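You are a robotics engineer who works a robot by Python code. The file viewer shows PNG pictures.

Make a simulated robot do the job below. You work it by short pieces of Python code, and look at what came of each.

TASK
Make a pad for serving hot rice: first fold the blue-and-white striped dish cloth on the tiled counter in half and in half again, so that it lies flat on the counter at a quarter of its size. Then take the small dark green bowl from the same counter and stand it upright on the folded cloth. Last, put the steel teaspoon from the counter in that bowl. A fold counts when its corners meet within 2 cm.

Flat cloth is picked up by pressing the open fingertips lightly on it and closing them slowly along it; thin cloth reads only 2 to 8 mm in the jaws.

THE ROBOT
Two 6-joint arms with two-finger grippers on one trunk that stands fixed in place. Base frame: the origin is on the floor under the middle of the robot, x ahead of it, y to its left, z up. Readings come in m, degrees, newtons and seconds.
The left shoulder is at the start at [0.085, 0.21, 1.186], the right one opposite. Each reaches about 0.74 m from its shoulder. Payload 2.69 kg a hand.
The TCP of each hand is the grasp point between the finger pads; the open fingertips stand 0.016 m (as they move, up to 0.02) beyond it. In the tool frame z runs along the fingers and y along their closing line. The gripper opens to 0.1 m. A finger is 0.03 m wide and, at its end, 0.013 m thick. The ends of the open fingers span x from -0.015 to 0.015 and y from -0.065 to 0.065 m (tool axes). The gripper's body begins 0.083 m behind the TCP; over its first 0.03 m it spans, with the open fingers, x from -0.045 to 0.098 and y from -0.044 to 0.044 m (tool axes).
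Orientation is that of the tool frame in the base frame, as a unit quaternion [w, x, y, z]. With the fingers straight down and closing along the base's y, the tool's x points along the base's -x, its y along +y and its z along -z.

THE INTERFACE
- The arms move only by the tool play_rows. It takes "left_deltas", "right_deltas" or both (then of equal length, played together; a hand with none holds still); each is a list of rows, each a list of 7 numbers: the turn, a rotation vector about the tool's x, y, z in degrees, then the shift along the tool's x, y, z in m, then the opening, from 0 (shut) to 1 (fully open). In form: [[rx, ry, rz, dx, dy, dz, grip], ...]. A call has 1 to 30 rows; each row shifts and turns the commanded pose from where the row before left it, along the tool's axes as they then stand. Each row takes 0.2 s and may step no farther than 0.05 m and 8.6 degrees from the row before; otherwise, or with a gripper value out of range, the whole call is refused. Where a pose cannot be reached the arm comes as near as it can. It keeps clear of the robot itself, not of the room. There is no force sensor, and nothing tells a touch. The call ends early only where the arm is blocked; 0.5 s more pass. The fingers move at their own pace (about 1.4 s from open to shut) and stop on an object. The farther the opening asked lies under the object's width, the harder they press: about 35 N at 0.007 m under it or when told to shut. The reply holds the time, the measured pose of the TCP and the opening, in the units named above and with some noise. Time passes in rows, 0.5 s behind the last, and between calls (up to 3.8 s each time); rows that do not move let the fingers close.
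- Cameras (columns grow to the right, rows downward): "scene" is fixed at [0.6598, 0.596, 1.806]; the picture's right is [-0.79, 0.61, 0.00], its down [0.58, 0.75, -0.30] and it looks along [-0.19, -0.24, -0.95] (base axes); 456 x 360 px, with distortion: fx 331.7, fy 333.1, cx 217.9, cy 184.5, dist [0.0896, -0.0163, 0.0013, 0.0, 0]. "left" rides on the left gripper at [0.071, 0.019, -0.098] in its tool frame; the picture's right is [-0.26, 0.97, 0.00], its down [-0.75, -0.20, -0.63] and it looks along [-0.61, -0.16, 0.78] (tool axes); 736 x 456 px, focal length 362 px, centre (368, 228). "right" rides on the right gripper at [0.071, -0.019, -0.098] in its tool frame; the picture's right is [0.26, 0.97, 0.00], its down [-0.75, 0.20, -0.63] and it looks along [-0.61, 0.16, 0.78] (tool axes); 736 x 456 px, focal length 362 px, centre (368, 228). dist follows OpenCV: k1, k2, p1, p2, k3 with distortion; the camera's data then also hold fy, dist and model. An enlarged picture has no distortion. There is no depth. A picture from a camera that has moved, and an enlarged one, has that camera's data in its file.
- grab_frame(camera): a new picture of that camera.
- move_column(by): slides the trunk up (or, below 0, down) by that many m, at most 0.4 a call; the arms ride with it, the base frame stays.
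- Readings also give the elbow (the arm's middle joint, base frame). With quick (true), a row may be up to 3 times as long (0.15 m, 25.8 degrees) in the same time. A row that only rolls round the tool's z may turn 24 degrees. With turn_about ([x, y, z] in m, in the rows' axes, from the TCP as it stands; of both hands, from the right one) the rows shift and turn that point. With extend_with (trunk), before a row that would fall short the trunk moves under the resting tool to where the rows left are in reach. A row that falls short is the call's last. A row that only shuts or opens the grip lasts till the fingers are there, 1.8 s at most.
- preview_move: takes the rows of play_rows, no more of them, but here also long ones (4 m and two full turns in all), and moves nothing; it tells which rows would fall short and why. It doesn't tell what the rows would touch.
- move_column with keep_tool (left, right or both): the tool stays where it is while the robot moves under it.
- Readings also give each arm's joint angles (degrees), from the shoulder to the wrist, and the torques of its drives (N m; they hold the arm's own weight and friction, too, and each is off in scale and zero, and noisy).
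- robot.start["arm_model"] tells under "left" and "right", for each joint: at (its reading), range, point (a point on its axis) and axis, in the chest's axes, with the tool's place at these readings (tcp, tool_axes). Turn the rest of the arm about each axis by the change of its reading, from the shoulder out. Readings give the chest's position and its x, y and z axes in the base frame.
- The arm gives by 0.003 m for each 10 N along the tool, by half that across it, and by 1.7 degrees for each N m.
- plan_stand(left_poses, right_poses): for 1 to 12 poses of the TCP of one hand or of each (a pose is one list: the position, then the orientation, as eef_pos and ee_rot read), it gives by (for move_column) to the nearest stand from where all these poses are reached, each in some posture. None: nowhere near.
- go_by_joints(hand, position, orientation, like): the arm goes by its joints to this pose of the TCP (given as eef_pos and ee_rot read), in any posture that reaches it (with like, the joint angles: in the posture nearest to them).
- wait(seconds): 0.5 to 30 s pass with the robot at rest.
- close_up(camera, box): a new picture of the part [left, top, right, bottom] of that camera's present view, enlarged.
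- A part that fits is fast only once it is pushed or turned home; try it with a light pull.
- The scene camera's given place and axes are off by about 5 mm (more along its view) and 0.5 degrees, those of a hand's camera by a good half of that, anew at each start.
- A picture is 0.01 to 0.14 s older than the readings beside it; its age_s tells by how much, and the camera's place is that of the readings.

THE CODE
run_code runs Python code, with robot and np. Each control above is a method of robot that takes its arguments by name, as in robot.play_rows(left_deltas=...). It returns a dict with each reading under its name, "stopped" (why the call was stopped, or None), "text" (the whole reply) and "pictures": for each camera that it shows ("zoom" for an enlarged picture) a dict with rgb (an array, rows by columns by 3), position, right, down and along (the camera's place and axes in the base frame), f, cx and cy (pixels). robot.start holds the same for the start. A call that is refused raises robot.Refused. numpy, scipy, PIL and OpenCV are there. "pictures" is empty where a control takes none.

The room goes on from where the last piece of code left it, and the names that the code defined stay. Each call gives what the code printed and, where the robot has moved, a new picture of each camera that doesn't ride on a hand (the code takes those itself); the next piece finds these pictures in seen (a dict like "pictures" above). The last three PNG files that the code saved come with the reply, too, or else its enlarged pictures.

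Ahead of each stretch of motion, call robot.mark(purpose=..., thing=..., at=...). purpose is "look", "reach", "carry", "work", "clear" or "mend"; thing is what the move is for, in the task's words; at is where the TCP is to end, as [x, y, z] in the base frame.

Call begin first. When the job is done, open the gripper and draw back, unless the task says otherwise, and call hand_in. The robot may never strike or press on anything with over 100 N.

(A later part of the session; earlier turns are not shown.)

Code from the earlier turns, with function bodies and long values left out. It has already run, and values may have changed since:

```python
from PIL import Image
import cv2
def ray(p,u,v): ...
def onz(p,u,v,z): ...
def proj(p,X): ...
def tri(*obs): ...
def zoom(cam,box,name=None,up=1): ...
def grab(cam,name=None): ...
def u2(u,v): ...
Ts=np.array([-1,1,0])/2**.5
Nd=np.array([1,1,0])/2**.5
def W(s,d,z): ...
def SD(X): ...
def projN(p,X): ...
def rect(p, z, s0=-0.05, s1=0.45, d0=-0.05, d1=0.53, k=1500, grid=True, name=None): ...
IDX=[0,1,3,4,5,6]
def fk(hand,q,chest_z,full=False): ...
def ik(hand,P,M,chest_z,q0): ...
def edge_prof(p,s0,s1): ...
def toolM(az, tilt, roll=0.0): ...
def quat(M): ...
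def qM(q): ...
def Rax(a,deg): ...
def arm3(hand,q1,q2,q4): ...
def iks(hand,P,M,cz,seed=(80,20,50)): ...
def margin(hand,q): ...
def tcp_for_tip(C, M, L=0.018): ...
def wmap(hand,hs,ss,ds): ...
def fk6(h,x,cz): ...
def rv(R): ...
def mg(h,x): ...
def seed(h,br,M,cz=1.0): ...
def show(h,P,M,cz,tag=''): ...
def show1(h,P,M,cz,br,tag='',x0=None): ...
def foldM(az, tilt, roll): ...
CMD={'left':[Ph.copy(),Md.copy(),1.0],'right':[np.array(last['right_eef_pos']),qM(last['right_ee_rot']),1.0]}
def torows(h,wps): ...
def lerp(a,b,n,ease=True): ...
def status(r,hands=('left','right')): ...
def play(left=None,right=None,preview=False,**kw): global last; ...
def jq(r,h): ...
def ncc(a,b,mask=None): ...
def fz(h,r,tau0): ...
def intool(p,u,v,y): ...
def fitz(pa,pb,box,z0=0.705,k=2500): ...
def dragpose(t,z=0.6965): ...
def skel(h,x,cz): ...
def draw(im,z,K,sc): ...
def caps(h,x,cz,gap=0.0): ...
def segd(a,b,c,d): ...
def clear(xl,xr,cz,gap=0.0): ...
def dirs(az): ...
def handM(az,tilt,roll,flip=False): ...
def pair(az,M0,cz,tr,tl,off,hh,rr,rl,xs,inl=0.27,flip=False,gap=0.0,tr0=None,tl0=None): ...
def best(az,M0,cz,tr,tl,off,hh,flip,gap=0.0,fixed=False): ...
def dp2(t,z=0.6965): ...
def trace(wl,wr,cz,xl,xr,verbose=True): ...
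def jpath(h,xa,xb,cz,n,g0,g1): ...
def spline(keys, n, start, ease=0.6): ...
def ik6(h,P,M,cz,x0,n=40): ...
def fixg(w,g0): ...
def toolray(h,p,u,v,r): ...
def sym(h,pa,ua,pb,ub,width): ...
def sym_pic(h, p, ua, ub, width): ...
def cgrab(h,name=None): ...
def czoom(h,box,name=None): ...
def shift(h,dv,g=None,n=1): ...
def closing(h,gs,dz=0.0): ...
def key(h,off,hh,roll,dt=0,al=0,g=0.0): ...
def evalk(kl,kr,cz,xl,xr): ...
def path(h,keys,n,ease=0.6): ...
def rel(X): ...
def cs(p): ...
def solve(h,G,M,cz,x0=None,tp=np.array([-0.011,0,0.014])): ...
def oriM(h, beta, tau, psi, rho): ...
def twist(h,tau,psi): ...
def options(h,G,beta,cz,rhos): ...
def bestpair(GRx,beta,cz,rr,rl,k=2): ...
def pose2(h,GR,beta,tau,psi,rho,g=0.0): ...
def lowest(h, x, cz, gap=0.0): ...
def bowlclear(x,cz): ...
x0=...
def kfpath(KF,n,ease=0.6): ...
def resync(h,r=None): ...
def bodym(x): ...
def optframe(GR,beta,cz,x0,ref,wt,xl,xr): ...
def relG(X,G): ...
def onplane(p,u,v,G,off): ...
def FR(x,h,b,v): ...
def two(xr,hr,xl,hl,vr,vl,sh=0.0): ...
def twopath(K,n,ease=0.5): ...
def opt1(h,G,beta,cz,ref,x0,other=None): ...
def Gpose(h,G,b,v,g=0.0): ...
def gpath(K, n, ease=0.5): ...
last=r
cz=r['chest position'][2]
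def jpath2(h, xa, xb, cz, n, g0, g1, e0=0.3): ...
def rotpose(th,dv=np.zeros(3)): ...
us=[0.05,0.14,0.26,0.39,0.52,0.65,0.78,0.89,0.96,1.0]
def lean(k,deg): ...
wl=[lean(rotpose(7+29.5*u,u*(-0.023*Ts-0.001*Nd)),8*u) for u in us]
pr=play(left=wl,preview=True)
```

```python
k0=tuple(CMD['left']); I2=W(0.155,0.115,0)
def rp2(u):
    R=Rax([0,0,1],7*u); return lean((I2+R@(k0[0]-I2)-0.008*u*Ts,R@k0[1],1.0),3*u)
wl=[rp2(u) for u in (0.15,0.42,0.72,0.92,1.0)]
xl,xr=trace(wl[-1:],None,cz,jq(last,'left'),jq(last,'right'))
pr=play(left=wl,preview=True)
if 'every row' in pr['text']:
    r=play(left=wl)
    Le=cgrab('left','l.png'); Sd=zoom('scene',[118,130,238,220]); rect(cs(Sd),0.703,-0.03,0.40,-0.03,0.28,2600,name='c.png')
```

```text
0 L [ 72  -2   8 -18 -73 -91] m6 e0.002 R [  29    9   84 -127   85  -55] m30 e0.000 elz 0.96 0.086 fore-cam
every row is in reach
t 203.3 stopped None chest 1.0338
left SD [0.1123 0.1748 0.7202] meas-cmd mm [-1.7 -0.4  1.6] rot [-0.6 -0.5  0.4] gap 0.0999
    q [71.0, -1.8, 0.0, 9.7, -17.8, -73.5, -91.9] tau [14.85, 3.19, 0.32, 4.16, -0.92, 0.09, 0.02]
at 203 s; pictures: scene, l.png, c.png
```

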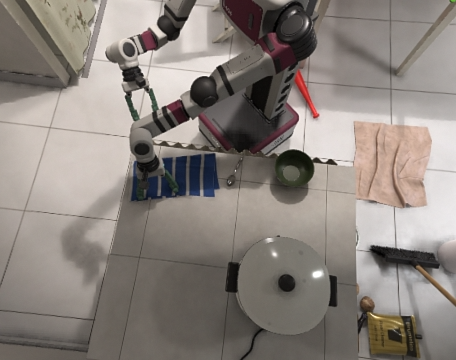

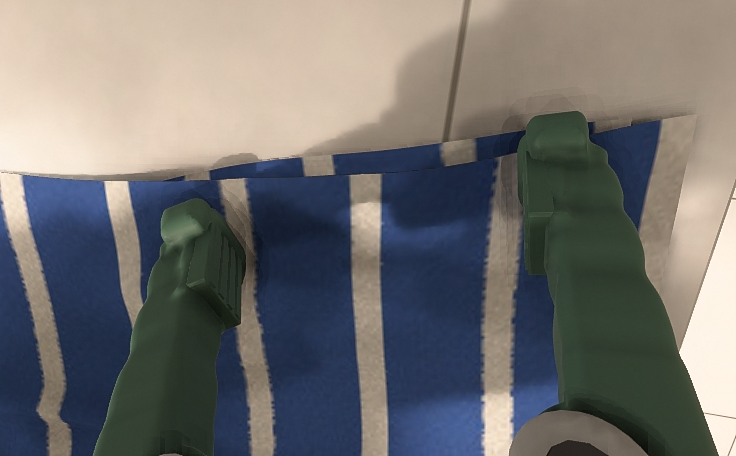

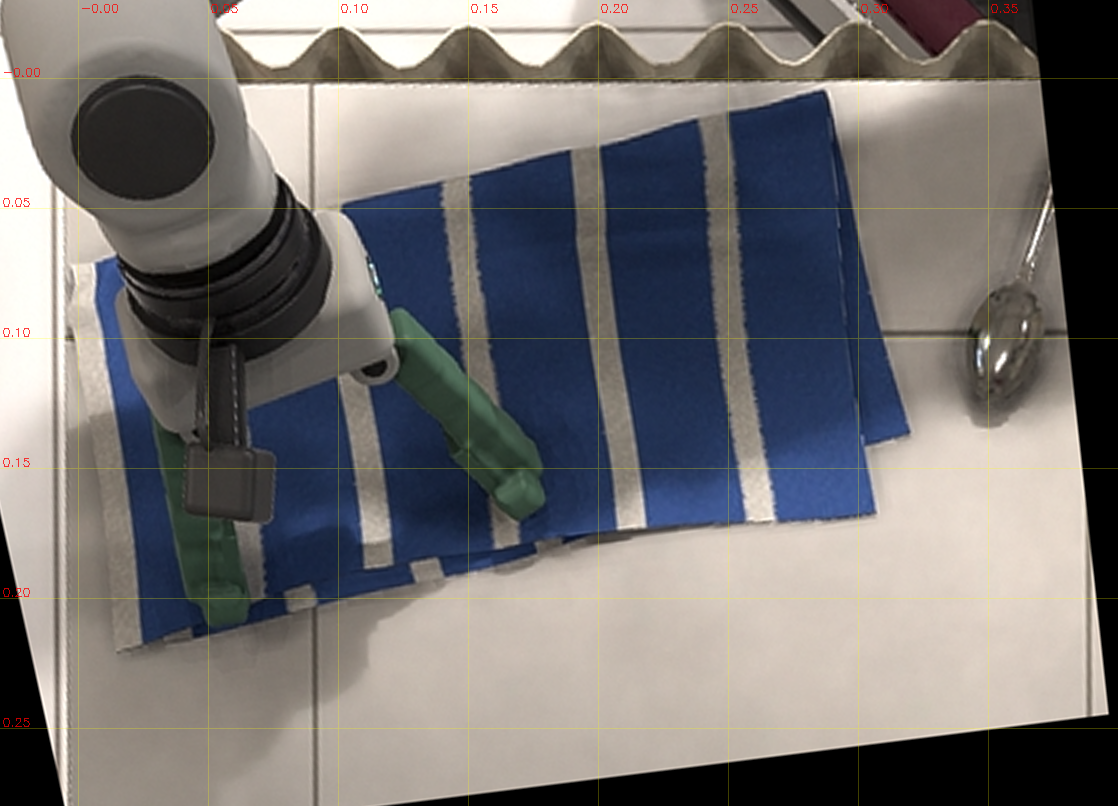

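```python
cz=last['chest position'][2]
Ma=Rax(dirs(52)[0],-10)@toolM(52,18); ctip=np.array([-0.011,-0.012,0.016])
Cd=W(0.2995,0.1605,0.7025)
Pa=Cd-Ma@ctip; print(SD(Pa),Ma[:,2])
c=CMD['left']
wl=spline([(c[0]+[0,0,0.028]+0.004*Ts,c[1],1.0),(0.5*(c[0]+Pa)+[0,0,0.04],Rax(dirs(58)[0],-5)@toolM(58,23),0.5),(Pa+[0,0,0.02],Ma,0.0)],11,c,0.5)
gs=[1.0,1.0,0.87,0.73,0.59,0.45,0.31,0.17,0.05,0.05,0.05]
wl=[(p,m,g) for (p,m,_),g in zip(wl,gs)]
xl,xr=trace(wl[::2],None,cz,jq(last,'left'),jq(last,'right'))
x,e,_=ik6('left',Pa+0.014*Ts-0.03*Nd,Ma,cz,xl); print(x.round(),e,bodym(x))
pr=play(left=wl,preview=True)
if 'every row' in pr['text']:
    robot.mark(purpose='mend',thing='blue-and-white striped dish cloth',at=[float(v) for v in Pa])
    r=play(left=wl)
    Le=cgrab('left','l.png'); Sd=zoom('scene',[118,130,238,220]); rect(cs(Sd),0.703,-0.03,0.40,-0.03,0.28,2600,name='c.png')
```

```text
[0.2917 0.167  0.7229] [ 0.3204  0.1418 -0.9366]
0 L [ 71  -2  12 -18 -76 -93] m10 e0.000 R [  29    9   84 -127   85  -55] m30 e0.000 elz 0.96 0.087 fore-cam
1 L [  62   -1   37  -19  -90 -100] m22 e0.000 R [  29    9   84 -127   85  -55] m30 e0.000 elz 0.92 0.095 fore-cam
2 L [  48    2   68  -16 -102 -112] m13 e0.000 R [  29    9   84 -127   85  -55] m30 e0.000 elz 0.86 0.129 fore-cam
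3 L [  38    7   87   -8 -108 -118] m7 e0.000 R [  29    9   84 -127   85  -55] m30 e0.000 elz 0.83 0.172 fore-cam
4 L [  31   13   98    2 -111 -120] m4 e0.000 R [  29    9   84 -127   85  -55] m30 e0.000 elz 0.81 0.211 fore-cam
5 L [  26   18  104   10 -111 -119] m4 e0.000 R [  29    9   84 -127   85  -55] m30 e0.000 elz 0.80 0.240 fore-cam
[  19.   14.  110.    5. -111. -120.] 2.03877886623876e-09 20.461727940488366
every row is in reach
t 206.0 stopped None chest 1.0305
left SD [0.2922 0.1696 0.7445] meas-cmd mm [1.4 2.3 1.6] rot [-0.  -0.4  0.3] gap 0.0047
    q [26.4, 18.9, 0.0, 104.1, 11.0, -111.4, -118.8] tau [10.65, 4.64, 0.27, 3.65, -0.69, 0.43, 0.05]
at 206 s; pictures: scene, l.png, c.png
```

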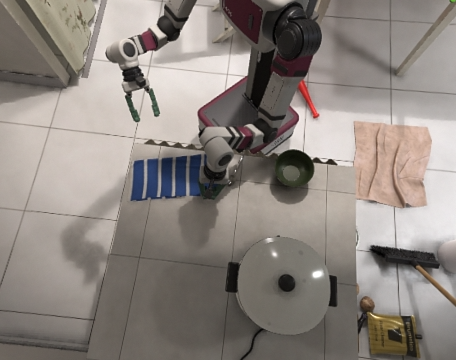

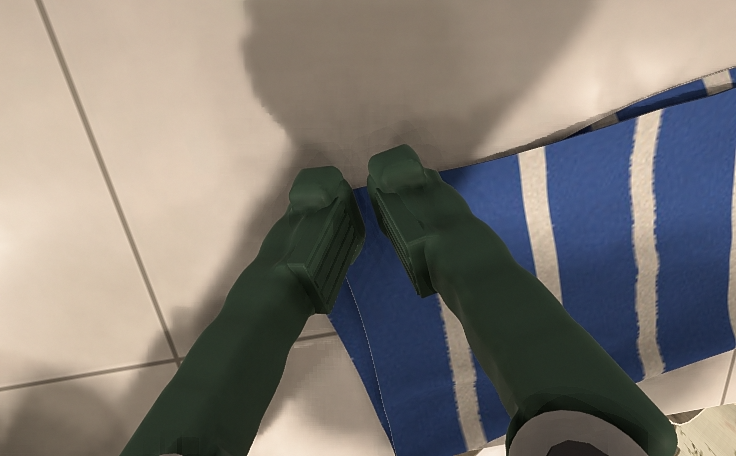

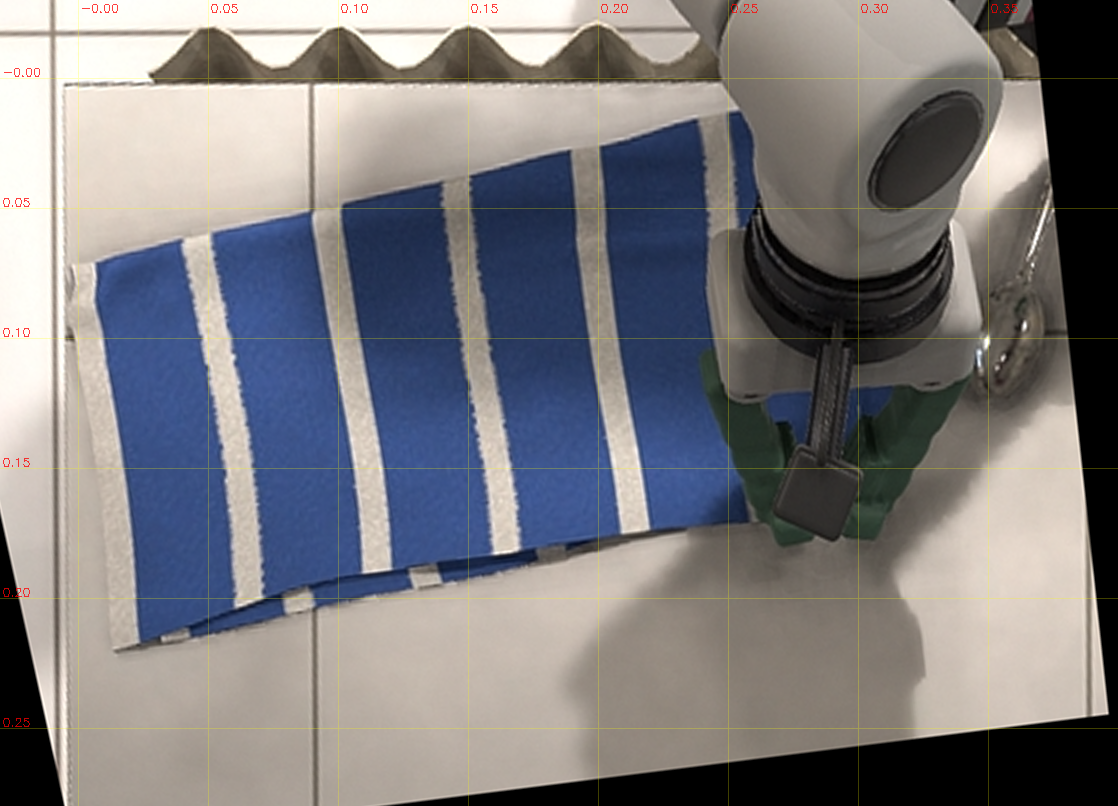

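```python
im=rect(Le,0.7025,0.18,0.36,0.02,0.22,4500,name='a.png')
for nm,uv in (('free edge',(360,187)),('free edge',(445,169)),('free edge',(520,153)),('top left edge',(346,279)),('top left edge',(370,355)),('bottom left edge',(329,316)),('bottom left edge',(360,378))):
    print(nm,SD(onz(Le,*uv,0.7025)))
Pm=np.array(last['left_eef_pos']); Mm=qM(last['left_ee_rot']); print('contact now over',SD(Pm+Mm@ctip))
```

```text
free edge [0.2916 0.1721 0.7025]
free edge [0.2539 0.1743 0.7025]
free edge [0.2202 0.1763 0.7025]
top left edge [0.3044 0.1293 0.7025]
top left edge [0.299  0.0839 0.7025]
bottom left edge [0.3157 0.1109 0.7025]
bottom left edge [0.3061 0.0704 0.7025]
contact now over [0.3002 0.163  0.7241]
at 206 s; pictures: a.png
```

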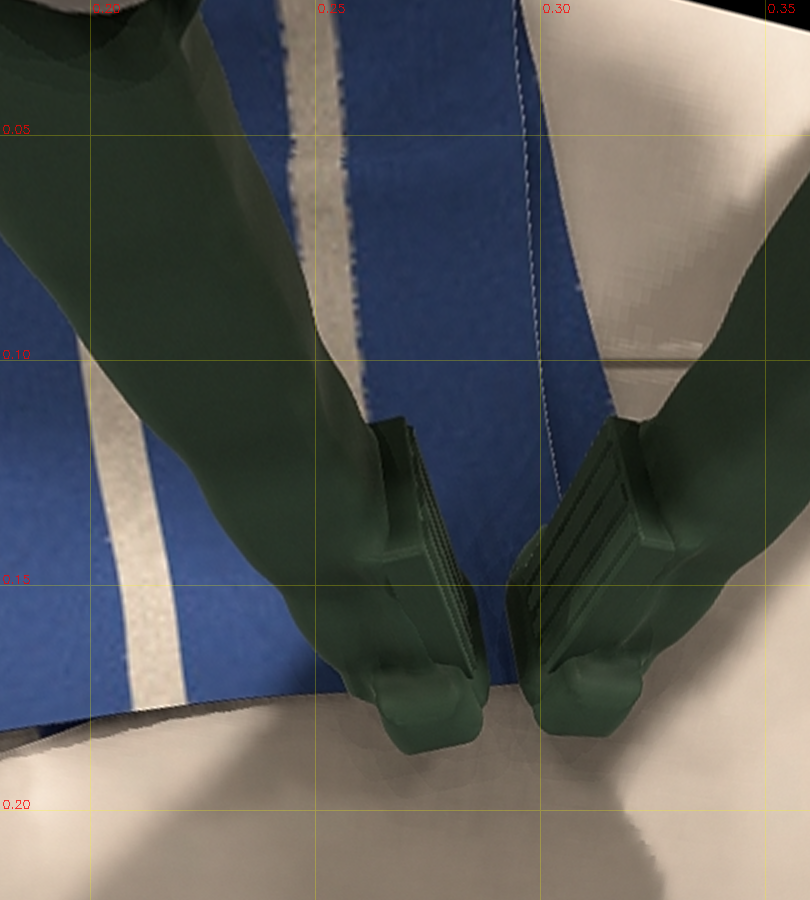

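```python
resync('left'); c=CMD['left']; tauL=np.array(last['left_joint torques'])[IDX]
P1=c[0]+0.0015*Ts+0.002*Nd+[0,0,-0.0245]
robot.mark(purpose='mend',thing='blue-and-white striped dish cloth',at=[float(v) for v in P1+0.014*Ts-0.03*Nd])
wl=lerp(c,(P1,c[1],0.05),4,'out')
r=play(left=wl); print(fz('left',r,tauL))
Le=cgrab('left','l.png')
```

```text
t 207.0 stopped None chest 1.0311
left SD [0.2925 0.1711 0.7222] meas-cmd mm [ 0.5 -1.3  2.2] rot [-0.2  0.1 -0. ] gap 0.0043
    q [24.5, 17.8, 0.0, 101.0, 9.4, -106.5, -119.9] tau [9.04, 2.72, 0.1, 2.7, -0.55, 0.14, -0.01]
4.555385711130844
at 207 s; pictures: scene, l.png
```

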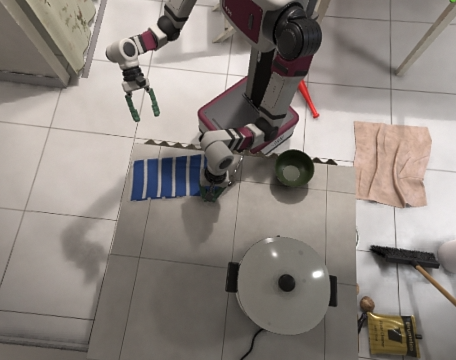

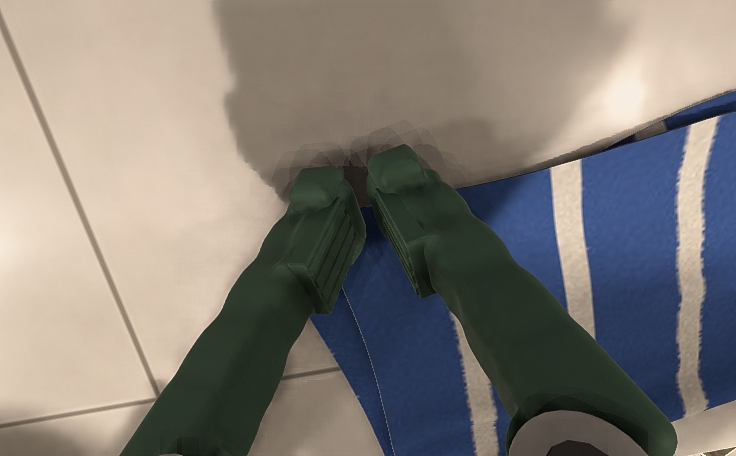

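```python
c=CMD['left']; R=Rax([0,0,1],2.5)
Gc=c[0]+c[1]@ctip; G2=Gc+0.008*Ts-0.014*Nd; M2=R@c[1]
r=play(left=lerp(c,(G2-M2@ctip,M2,0.05),5))
Le=cgrab('left','l.png'); Sd=zoom('scene',[118,130,238,220]); rect(cs(Sd),0.703,-0.03,0.40,-0.03,0.28,2600,name='c.png')
rect(Le,0.7025,0.1,0.36,-0.02,0.22,3500,name='a.png');
```

```text
t 208.3 stopped None chest 1.031
left SD [0.3026 0.159  0.7213] meas-cmd mm [0.4 1.1 1.3] rot [-0.5  0.2  0.3] gap 0.0043
    q [22.2, 16.7, 0.0, 105.0, 7.6, -108.4, -118.0] tau [7.46, 2.62, 0.23, 2.4, -0.44, -0.15, 0.03]
at 208 s; pictures: scene, l.png, c.png, a.png
```

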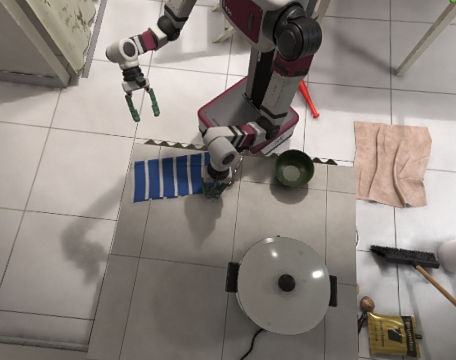

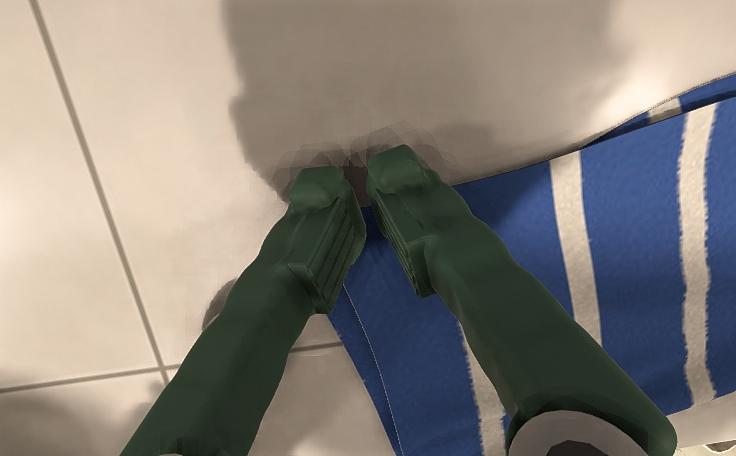

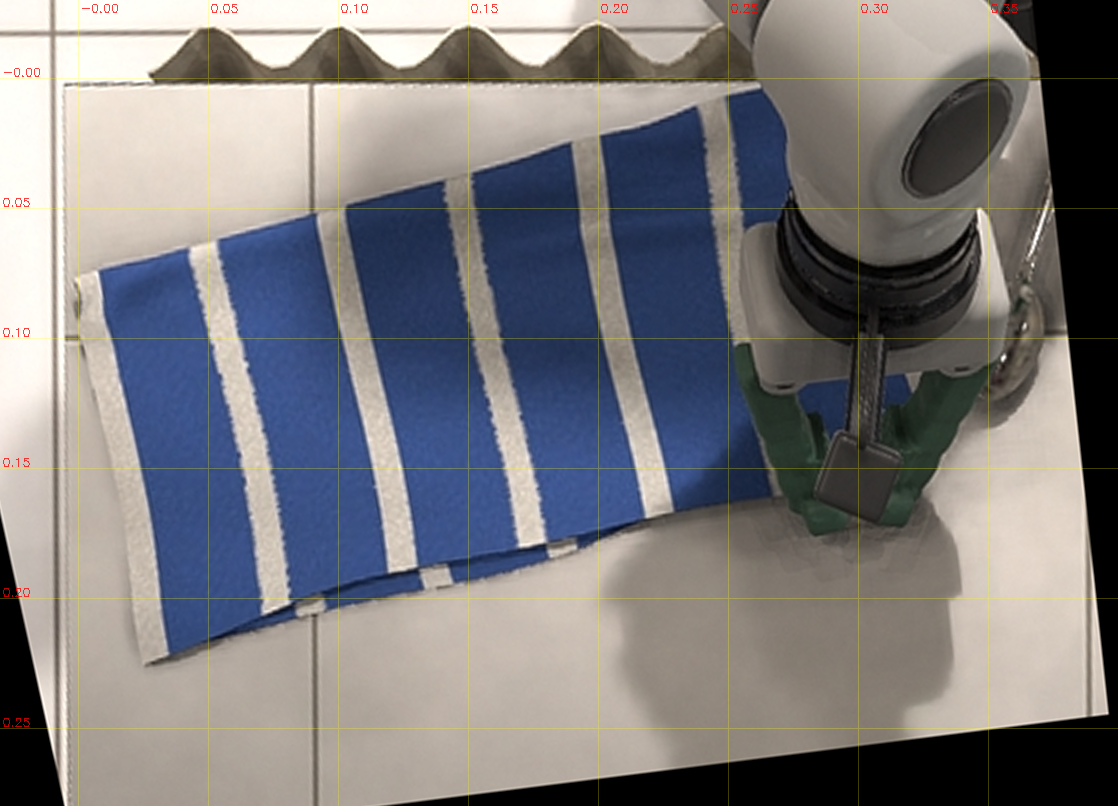

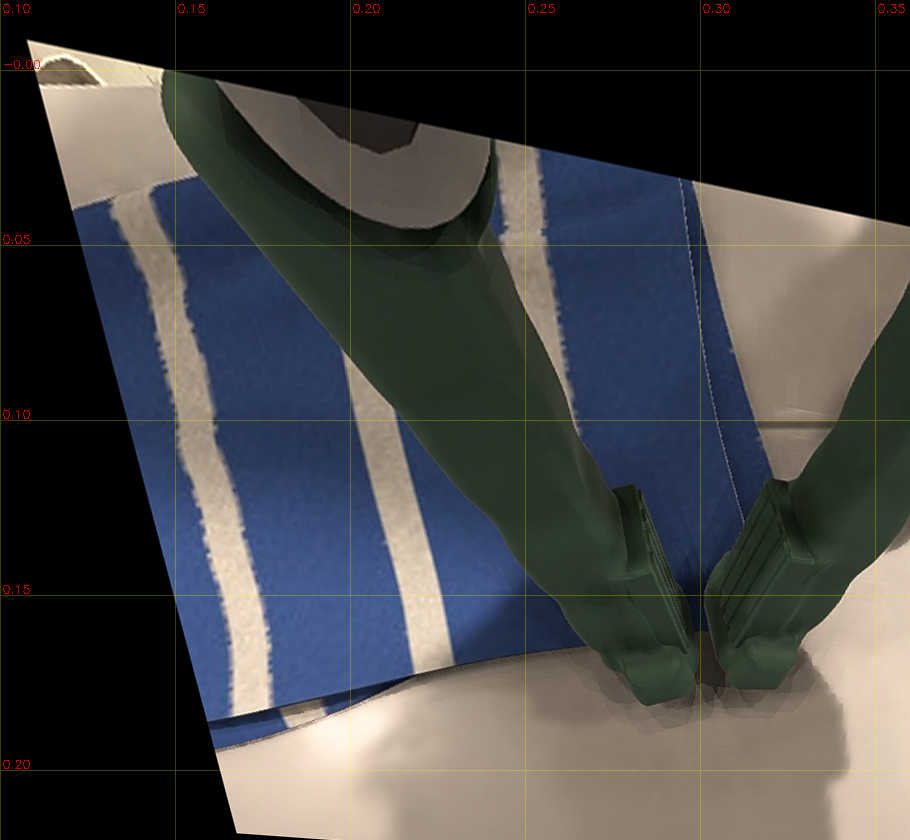

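```python
c=CMD['left']; R=Rax([0,0,1],3)
Gc=c[0]+c[1]@ctip; G2=Gc+0.010*Ts-0.016*Nd+[0,0,-0.0003]; M2=R@c[1]
x,e,_=ik6('left',G2-M2@ctip,M2,cz,jq(last,'left')); print(x.round(),e)
r=play(left=lerp(c,(G2-M2@ctip,M2,0.05),5))
Le=cgrab('left','l.png'); Sd=zoom('scene',[118,130,238,220]); rect(cs(Sd),0.703,-0.03,0.40,-0.03,0.28,2600,name='c.png')
rect(Le,0.7025,0.1,0.36,-0.02,0.22,3500,name='a.png');
```

```text
[  20.   15.  109.    5. -111. -116.] 1.3134795189966863e-06
t 209.7 stopped None chest 1.031
left SD [0.3113 0.144  0.7206] meas-cmd mm [1.9 0.4 0.9] rot [-0.5  0.1  0.4] gap 0.0043
    q [19.8, 15.1, 0.0, 109.5, 5.1, -111.0, -116.0] tau [6.5, 2.33, 0.23, 2.42, -0.39, -0.23, 0.02]
at 210 s; pictures: scene, l.png, c.png, a.png
```

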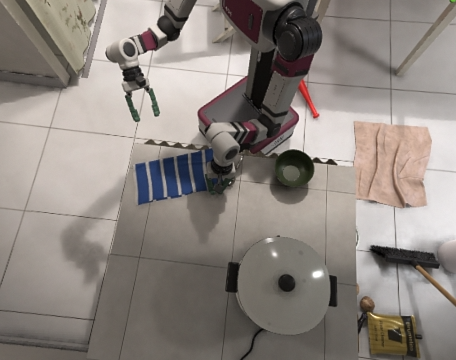

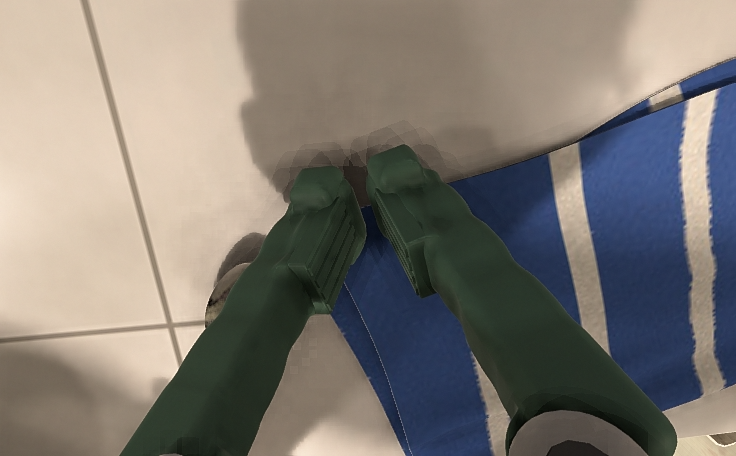

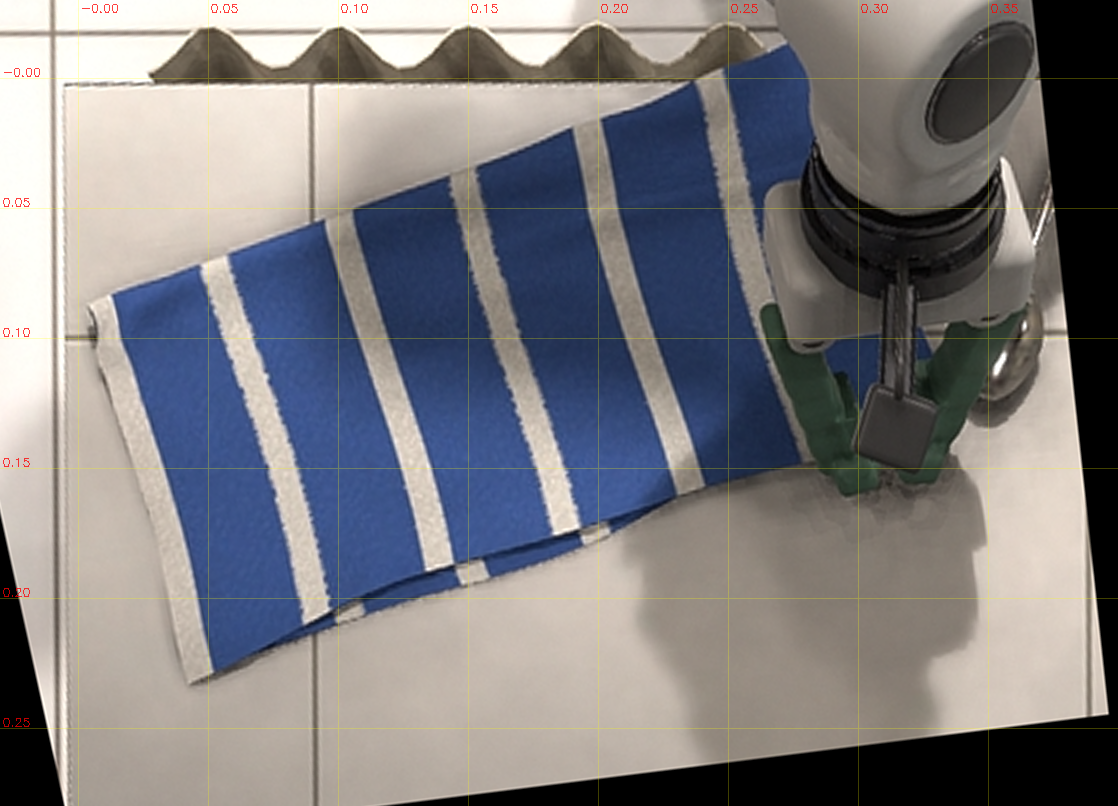

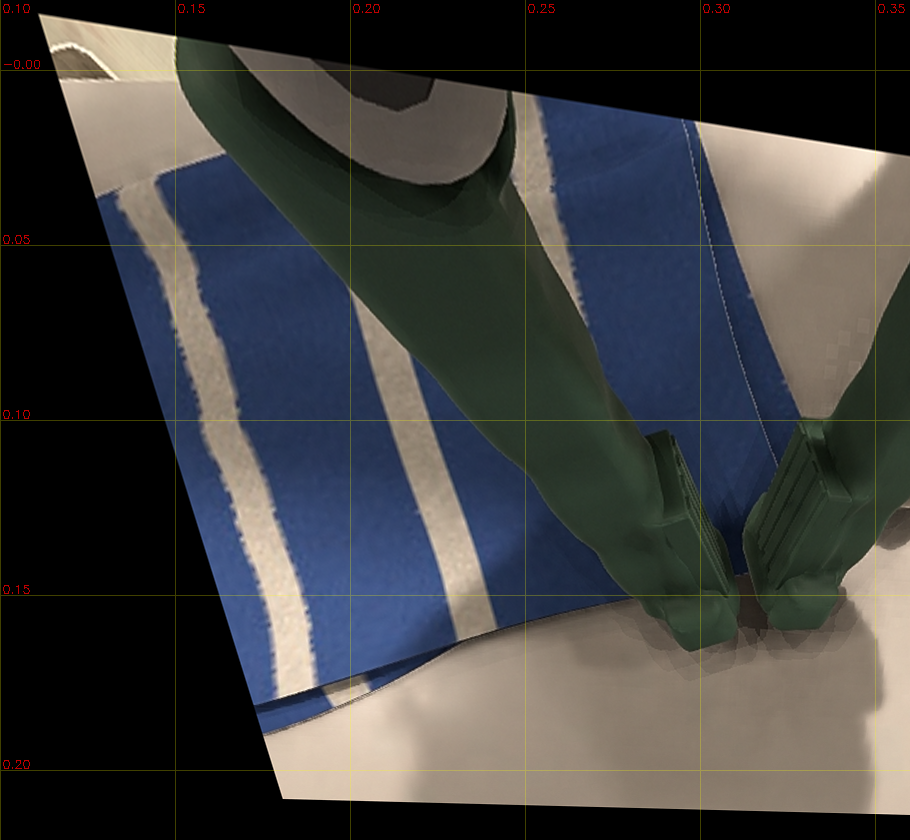

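```python
Mt=toolM(65,17); ce=np.array([-0.010,0,0.017])
Ct=W(0.2525,0.159,0.702); Pt=Ct-Mt@ce
c=CMD['left']
wl=spline([(c[0]+[0,0,0.018]-0.003*Ts+0.004*Nd,c[1],0.05),(Pt+[0,0,0.018],Mt,0.86)],9,c,0.4)
gs=[0.05,0.05,0.19,0.33,0.47,0.61,0.75,0.86,0.86]
wl=[(p,m,g) for (p,m,_),g in zip(wl,gs)]
xl,xr=trace(wl[::2],None,cz,jq(last,'left'),jq(last,'right'))
pr=play(left=wl,preview=True)
if 'every row' in pr['text']:
    robot.mark(purpose='mend',thing='blue-and-white striped dish cloth',at=[float(v) for v in Pt])
    r=play(left=wl)
    Le=cgrab('left','l.png'); Sd=zoom('scene',[118,130,238,220]); rect(cs(Sd),0.703,-0.03,0.40,-0.03,0.28,2600,name='c.png')
    rect(Le,0.7025,0.12,0.38,0.04,0.24,4000,name='a.png');
```

```text
0 L [  20   15  110    5 -112 -115] m3 e0.000 R [  29    9   85 -127   85  -55] m30 e0.000 elz 0.78 0.235 fore-cam
1 L [  22   16  109    6 -114 -115] m1 e0.000 R [  29    9   85 -127   85  -55] m30 e0.000 elz 0.79 0.235 fore-cam
2 L [  26   14  104    3 -114 -115] m1 e0.000 R [  29    9   85 -127   85  -55] m30 e0.000 elz 0.80 0.221 fore-cam
3 L [  32   11   94   -2 -115 -114] m0 e0.000 R [  29    9   85 -127   85  -55] m30 e0.000 elz 0.81 0.199 fore-cam
4 L [  38    9   83   -6 -114 -112] m1 e0.000 R [  29    9   85 -127   85  -55] m30 e0.000 elz 0.83 0.182 fore-cam
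every row is in reach
t 211.9 stopped None chest 1.0302
left SD [0.2534 0.1641 0.7381] meas-cmd mm [ 1.1  0.1 -1.1] rot [-0.3  0.1 -0. ] gap 0.0855
    q [38.2, 9.2, 0.0, 83.2, -5.6, -114.0, -112.0] tau [12.44, 2.49, 0.2, 3.91, -0.98, 0.25, 0.05]
at 212 s; pictures: scene, l.png, c.png, a.png
```

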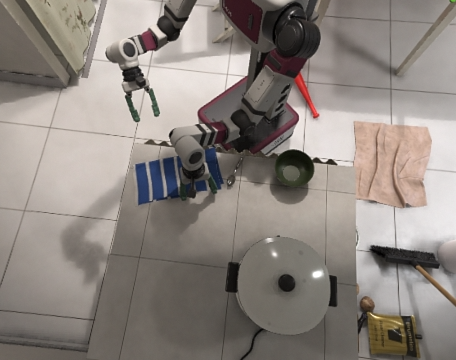

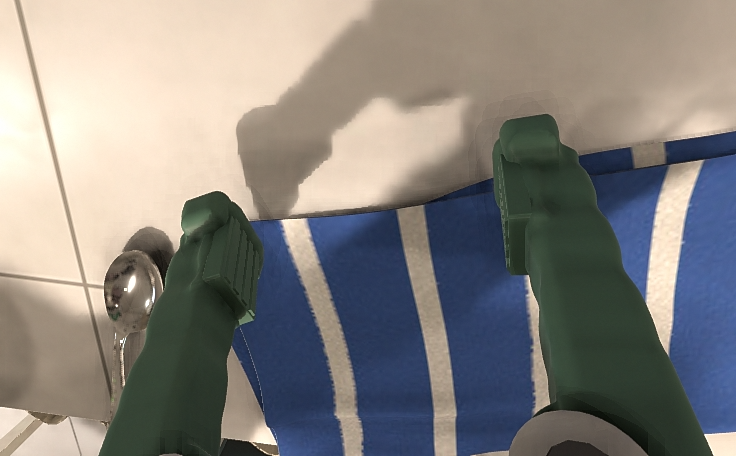

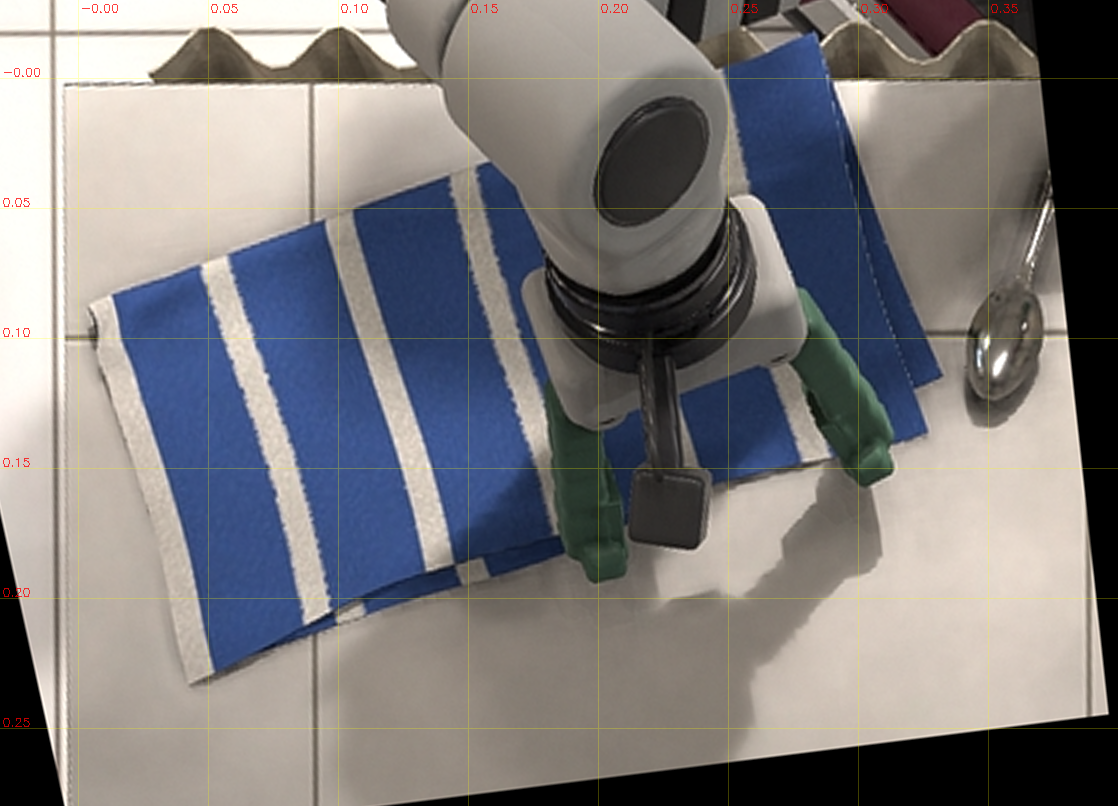

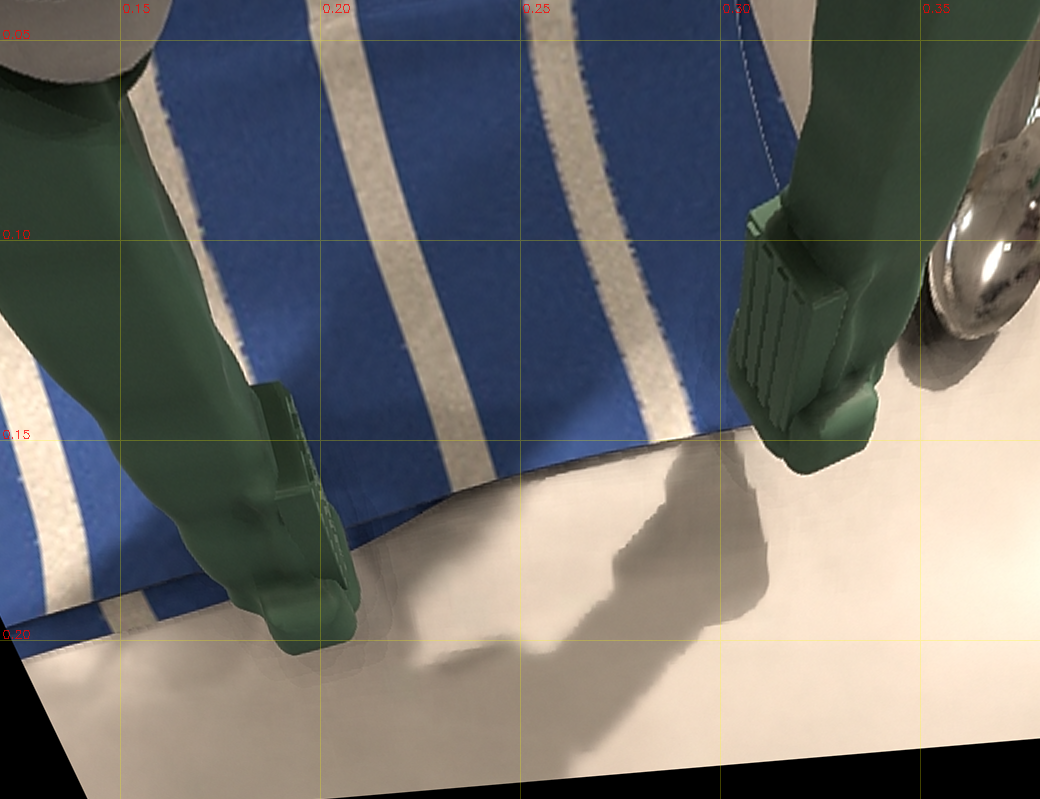

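```python
Sd=zoom('scene',[118,130,238,220]); rect(cs(Sd),0.703,-0.03,0.40,-0.03,0.28,2600,name='c.png')
L=cgrab('left','l.png')
print(SD(CMD['left'][0]), CMD['left'][2])
```

```text
[0.2541 0.1633 0.7392] 0.86
at 212 s; pictures: c.png, l.png
```

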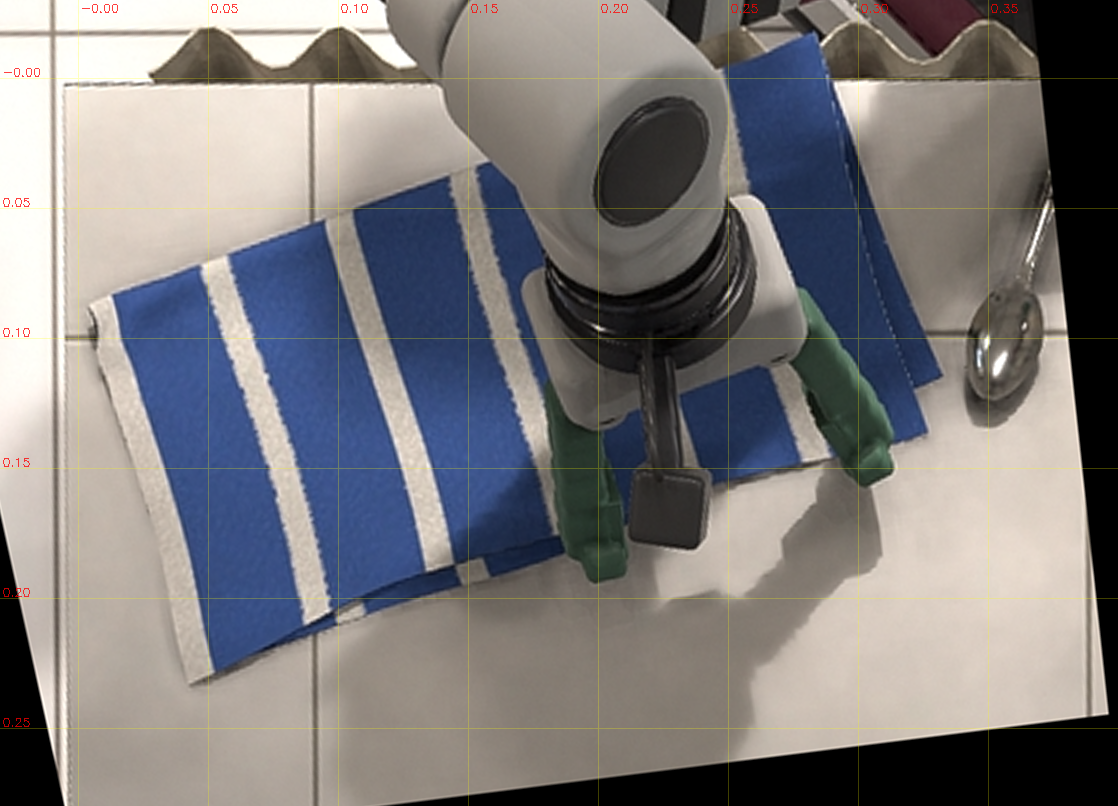

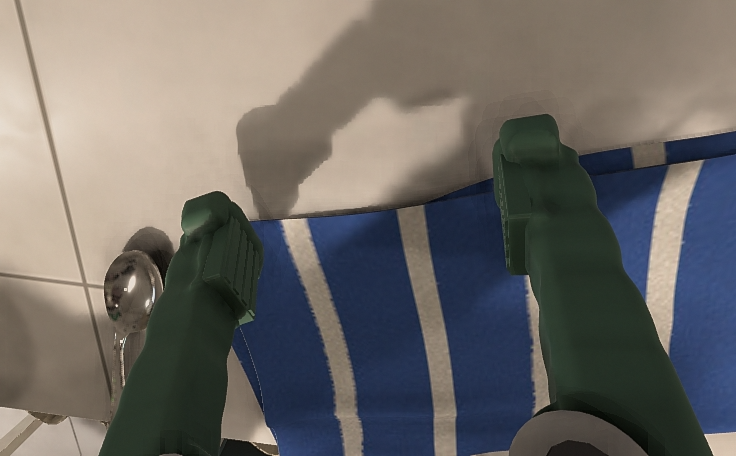

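```python
resync('left')
L=cgrab('left')
im=rect(L,0.7025,0.10,0.38,0.06,0.24,4000)
def tipsC(P,M,gap): return [P+M@np.array([-0.010,sg*(gap/2+0.002),0.017]) for sg in (-1,1)]
P0,M0,g0=CMD['left']
for X in tipsC(P0,M0,0.0855):
    s,d,z=SD(X); print(s,d,z); cv2.circle(im,(int((s-0.10)*4000),int((d-0.06)*4000)),8,(255,0,0),2)
Image.fromarray(im).save('r.png')
czoom('left',[150,90,740,456],'z.png')
cz=last['chest position'][2]; x0=jq(last,'left')
for az,tl in ((65,17),(68,17),(71,17),(74,17),(71,20),(74,20),(62,17)):
    x,err,ps=ik6('left',W(0.255,0.158,0.72),toolM(az,tl),cz,x0,60); print(az,tl,np.round(x,1),err)
```

```text
0.2937912113160644 0.1446256760448349 0.7186944149920478
0.2096511981017655 0.17513019737236982 0.7191214452902284
Traceback (most recent call last):
  File "code95", line 10, in <module>
    czoom('left',[150,90,740,456],'z.png')
    ~~~~~^^^^^^^^^^^^^^^^^^^^^^^^^^^^^^^^^
  File "code39", line 15, in czoom
    p=dict(zoom(h,box,name)); p['position']=p['position']+qM(last[h+'_ee_rot'])@CORR[h]; return p
           ~~~~^^^^^^^^^^^^
  File "code2", line 28, in zoom
    p=robot.close_up(camera=cam,box=box)['pictures']['zoom']
      ~~~~~~~~~~~~~~^^^^^^^^^^^^^^^^^^^^
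Refused: 740 is not a number from 0 to 736
at 212 s; pictures: r.png
```

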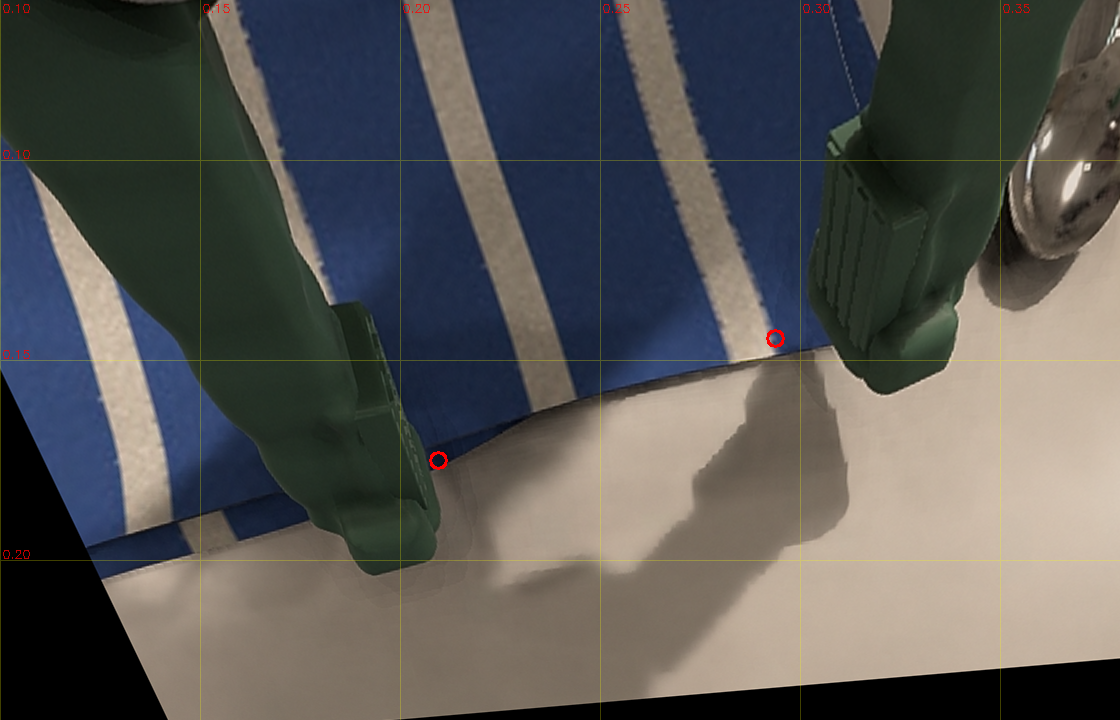

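```python
czoom('left',[150,90,736,456],'z.png')
cz=last['chest position'][2]; x0=jq(last,'left')
for az,tl in ((65,17),(68,17),(71,17),(74,17),(71,20),(74,20),(62,17)):
    x,err,ps=ik6('left',W(0.255,0.158,0.72),toolM(az,tl),cz,x0,60); print(az,tl,np.round(x,1),err)
R_=cgrab('right','rr.png')
```

```text
65 17 [  36.2    7.8   82.8   -7.  -111.9 -111.9] 3.721107785546807e-07
68 17 [  36.8    7.7   81.7   -7.3 -112.3 -109. ] 6.080027889158449e-07
71 17 [  37.3    7.7   80.6   -7.6 -112.6 -106. ] 1.803464067486291e-06
74 17 [  37.9    7.6   79.6   -7.8 -112.9 -103.1] 6.393466257965922e-06
71 20 [  36.8    6.    80.5  -12.2 -111.1 -106.9] 1.1318242324712194e-05
74 20 [  37.4    6.    79.2  -12.4 -111.5 -103.9] 9.961986091364656e-10
62 17 [  35.7    7.9   83.8   -6.6 -111.6 -114.8] 5.17444772514013e-07
at 212 s; pictures: z.png, rr.png
```

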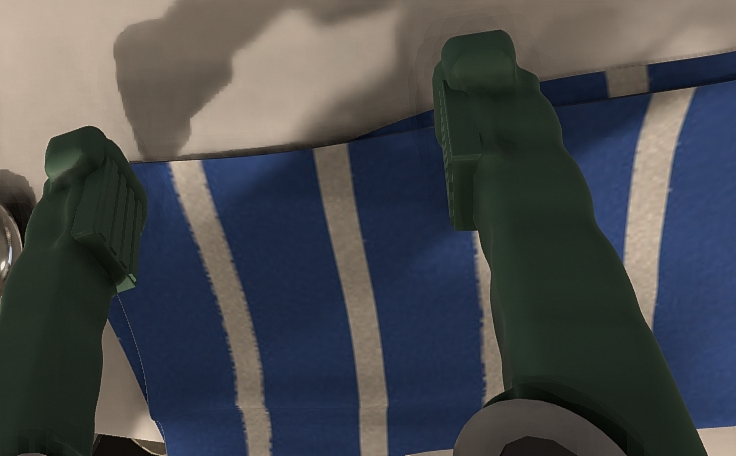

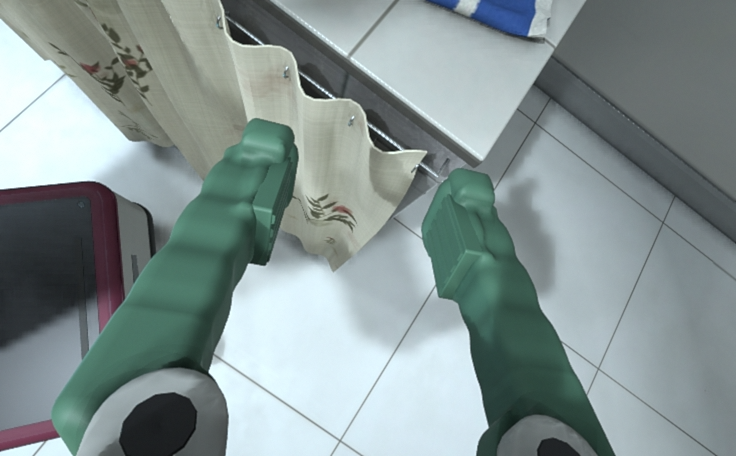

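```python
tau0=np.array(last['left_joint torques'])[IDX]
Mt=toolM(65,17)
def tcp_from_B(Bsd,M,gap,z):
    X=W(Bsd[0],Bsd[1],0)-M@np.array([-0.010,gap/2+0.002,0.017]); X[2]=z; return X
Bsd=(0.2093,0.1772)
Pp=tcp_from_B(Bsd,Mt,0.0855,0.7175)
robot.mark(purpose='work',thing='blue-and-white striped dish cloth (true up the first fold)',at=Pp.tolist())
wl=lerp(tuple(CMD['left']),(Pp,Mt,0.86),5,'out')
r=play(left=wl)
print('fz',fz('left',r,tau0))
L=cgrab('left','l.png'); rect(L,0.7025,0.10,0.38,0.06,0.24,3000,name='r.png')
```

```text
t 213.2 stopped None chest 1.0315
left SD [0.2534 0.1648 0.7205] meas-cmd mm [-1.4 -0.7  3. ] rot [-0.2 -0.1  0.1] gap 0.0859
    q [37.2, 8.7, 0.0, 80.7, -5.9, -110.7, -111.8] tau [10.53, 2.78, 0.24, 2.34, -0.5, -0.01, 0.06]
fz 4.337226574742653
at 213 s; pictures: scene, l.png, r.png
```

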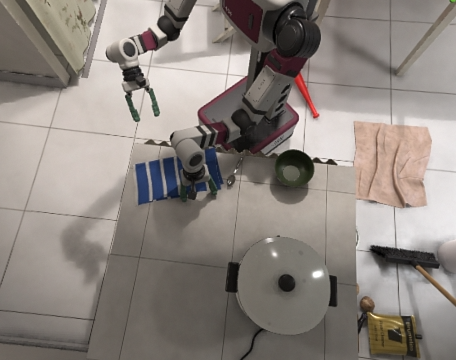

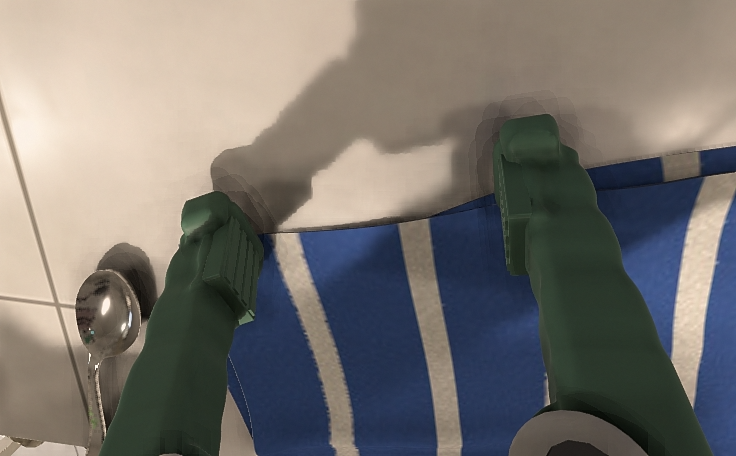

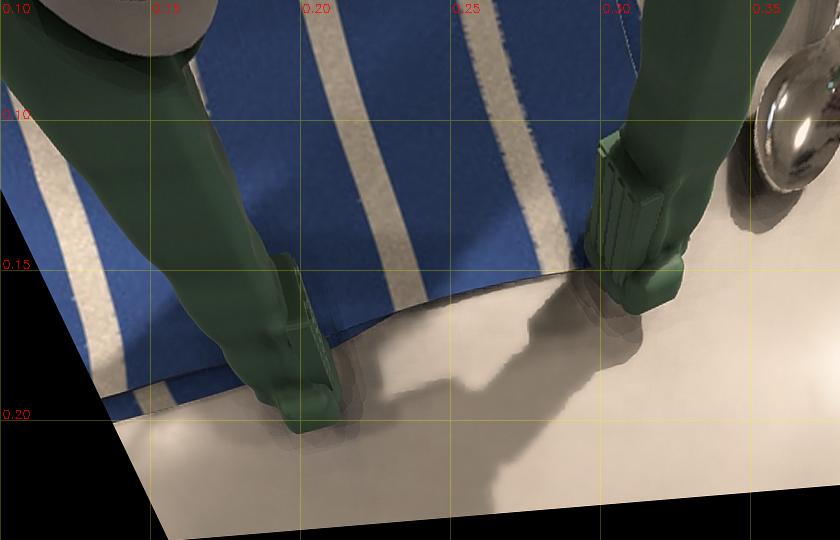

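```python
wl=[]
for t,g in ((0.25,0.898),(0.5,0.898),(0.75,0.935),(1.0,0.935)):
    M=toolM(65+6.5*t,17); gap=0.0855+0.0075*t
    wl.append((tcp_from_B(Bsd,M,gap,0.7172),M,g))
robot.mark(purpose='work',thing='blue-and-white striped dish cloth (true up the first fold)',at=wl[-1][0].tolist())
r=play(left=wl)
print('fz',fz('left',r,tau0))
L=cgrab('left','l.png'); rect(L,0.7025,0.10,0.38,0.06,0.24,3000,name='r.png')
Sd=zoom('scene',[118,130,238,220]); rect(cs(Sd),0.703,-0.03,0.40,-0.03,0.28,2600,name='c.png')
```

```text
t 214.3 stopped None chest 1.0314
left SD [0.2551 0.1592 0.7199] meas-cmd mm [-0.6 -0.1  2.7] rot [-0.2 -0.1  0.4] gap 0.0942
    q [37.5, 7.8, 0.0, 80.0, -7.3, -112.1, -105.7] tau [9.11, 2.05, 0.39, 2.45, -0.13, -0.19, 0.13]
fz 7.111376375897167
at 214 s; pictures: scene, l.png, r.png, c.png
```

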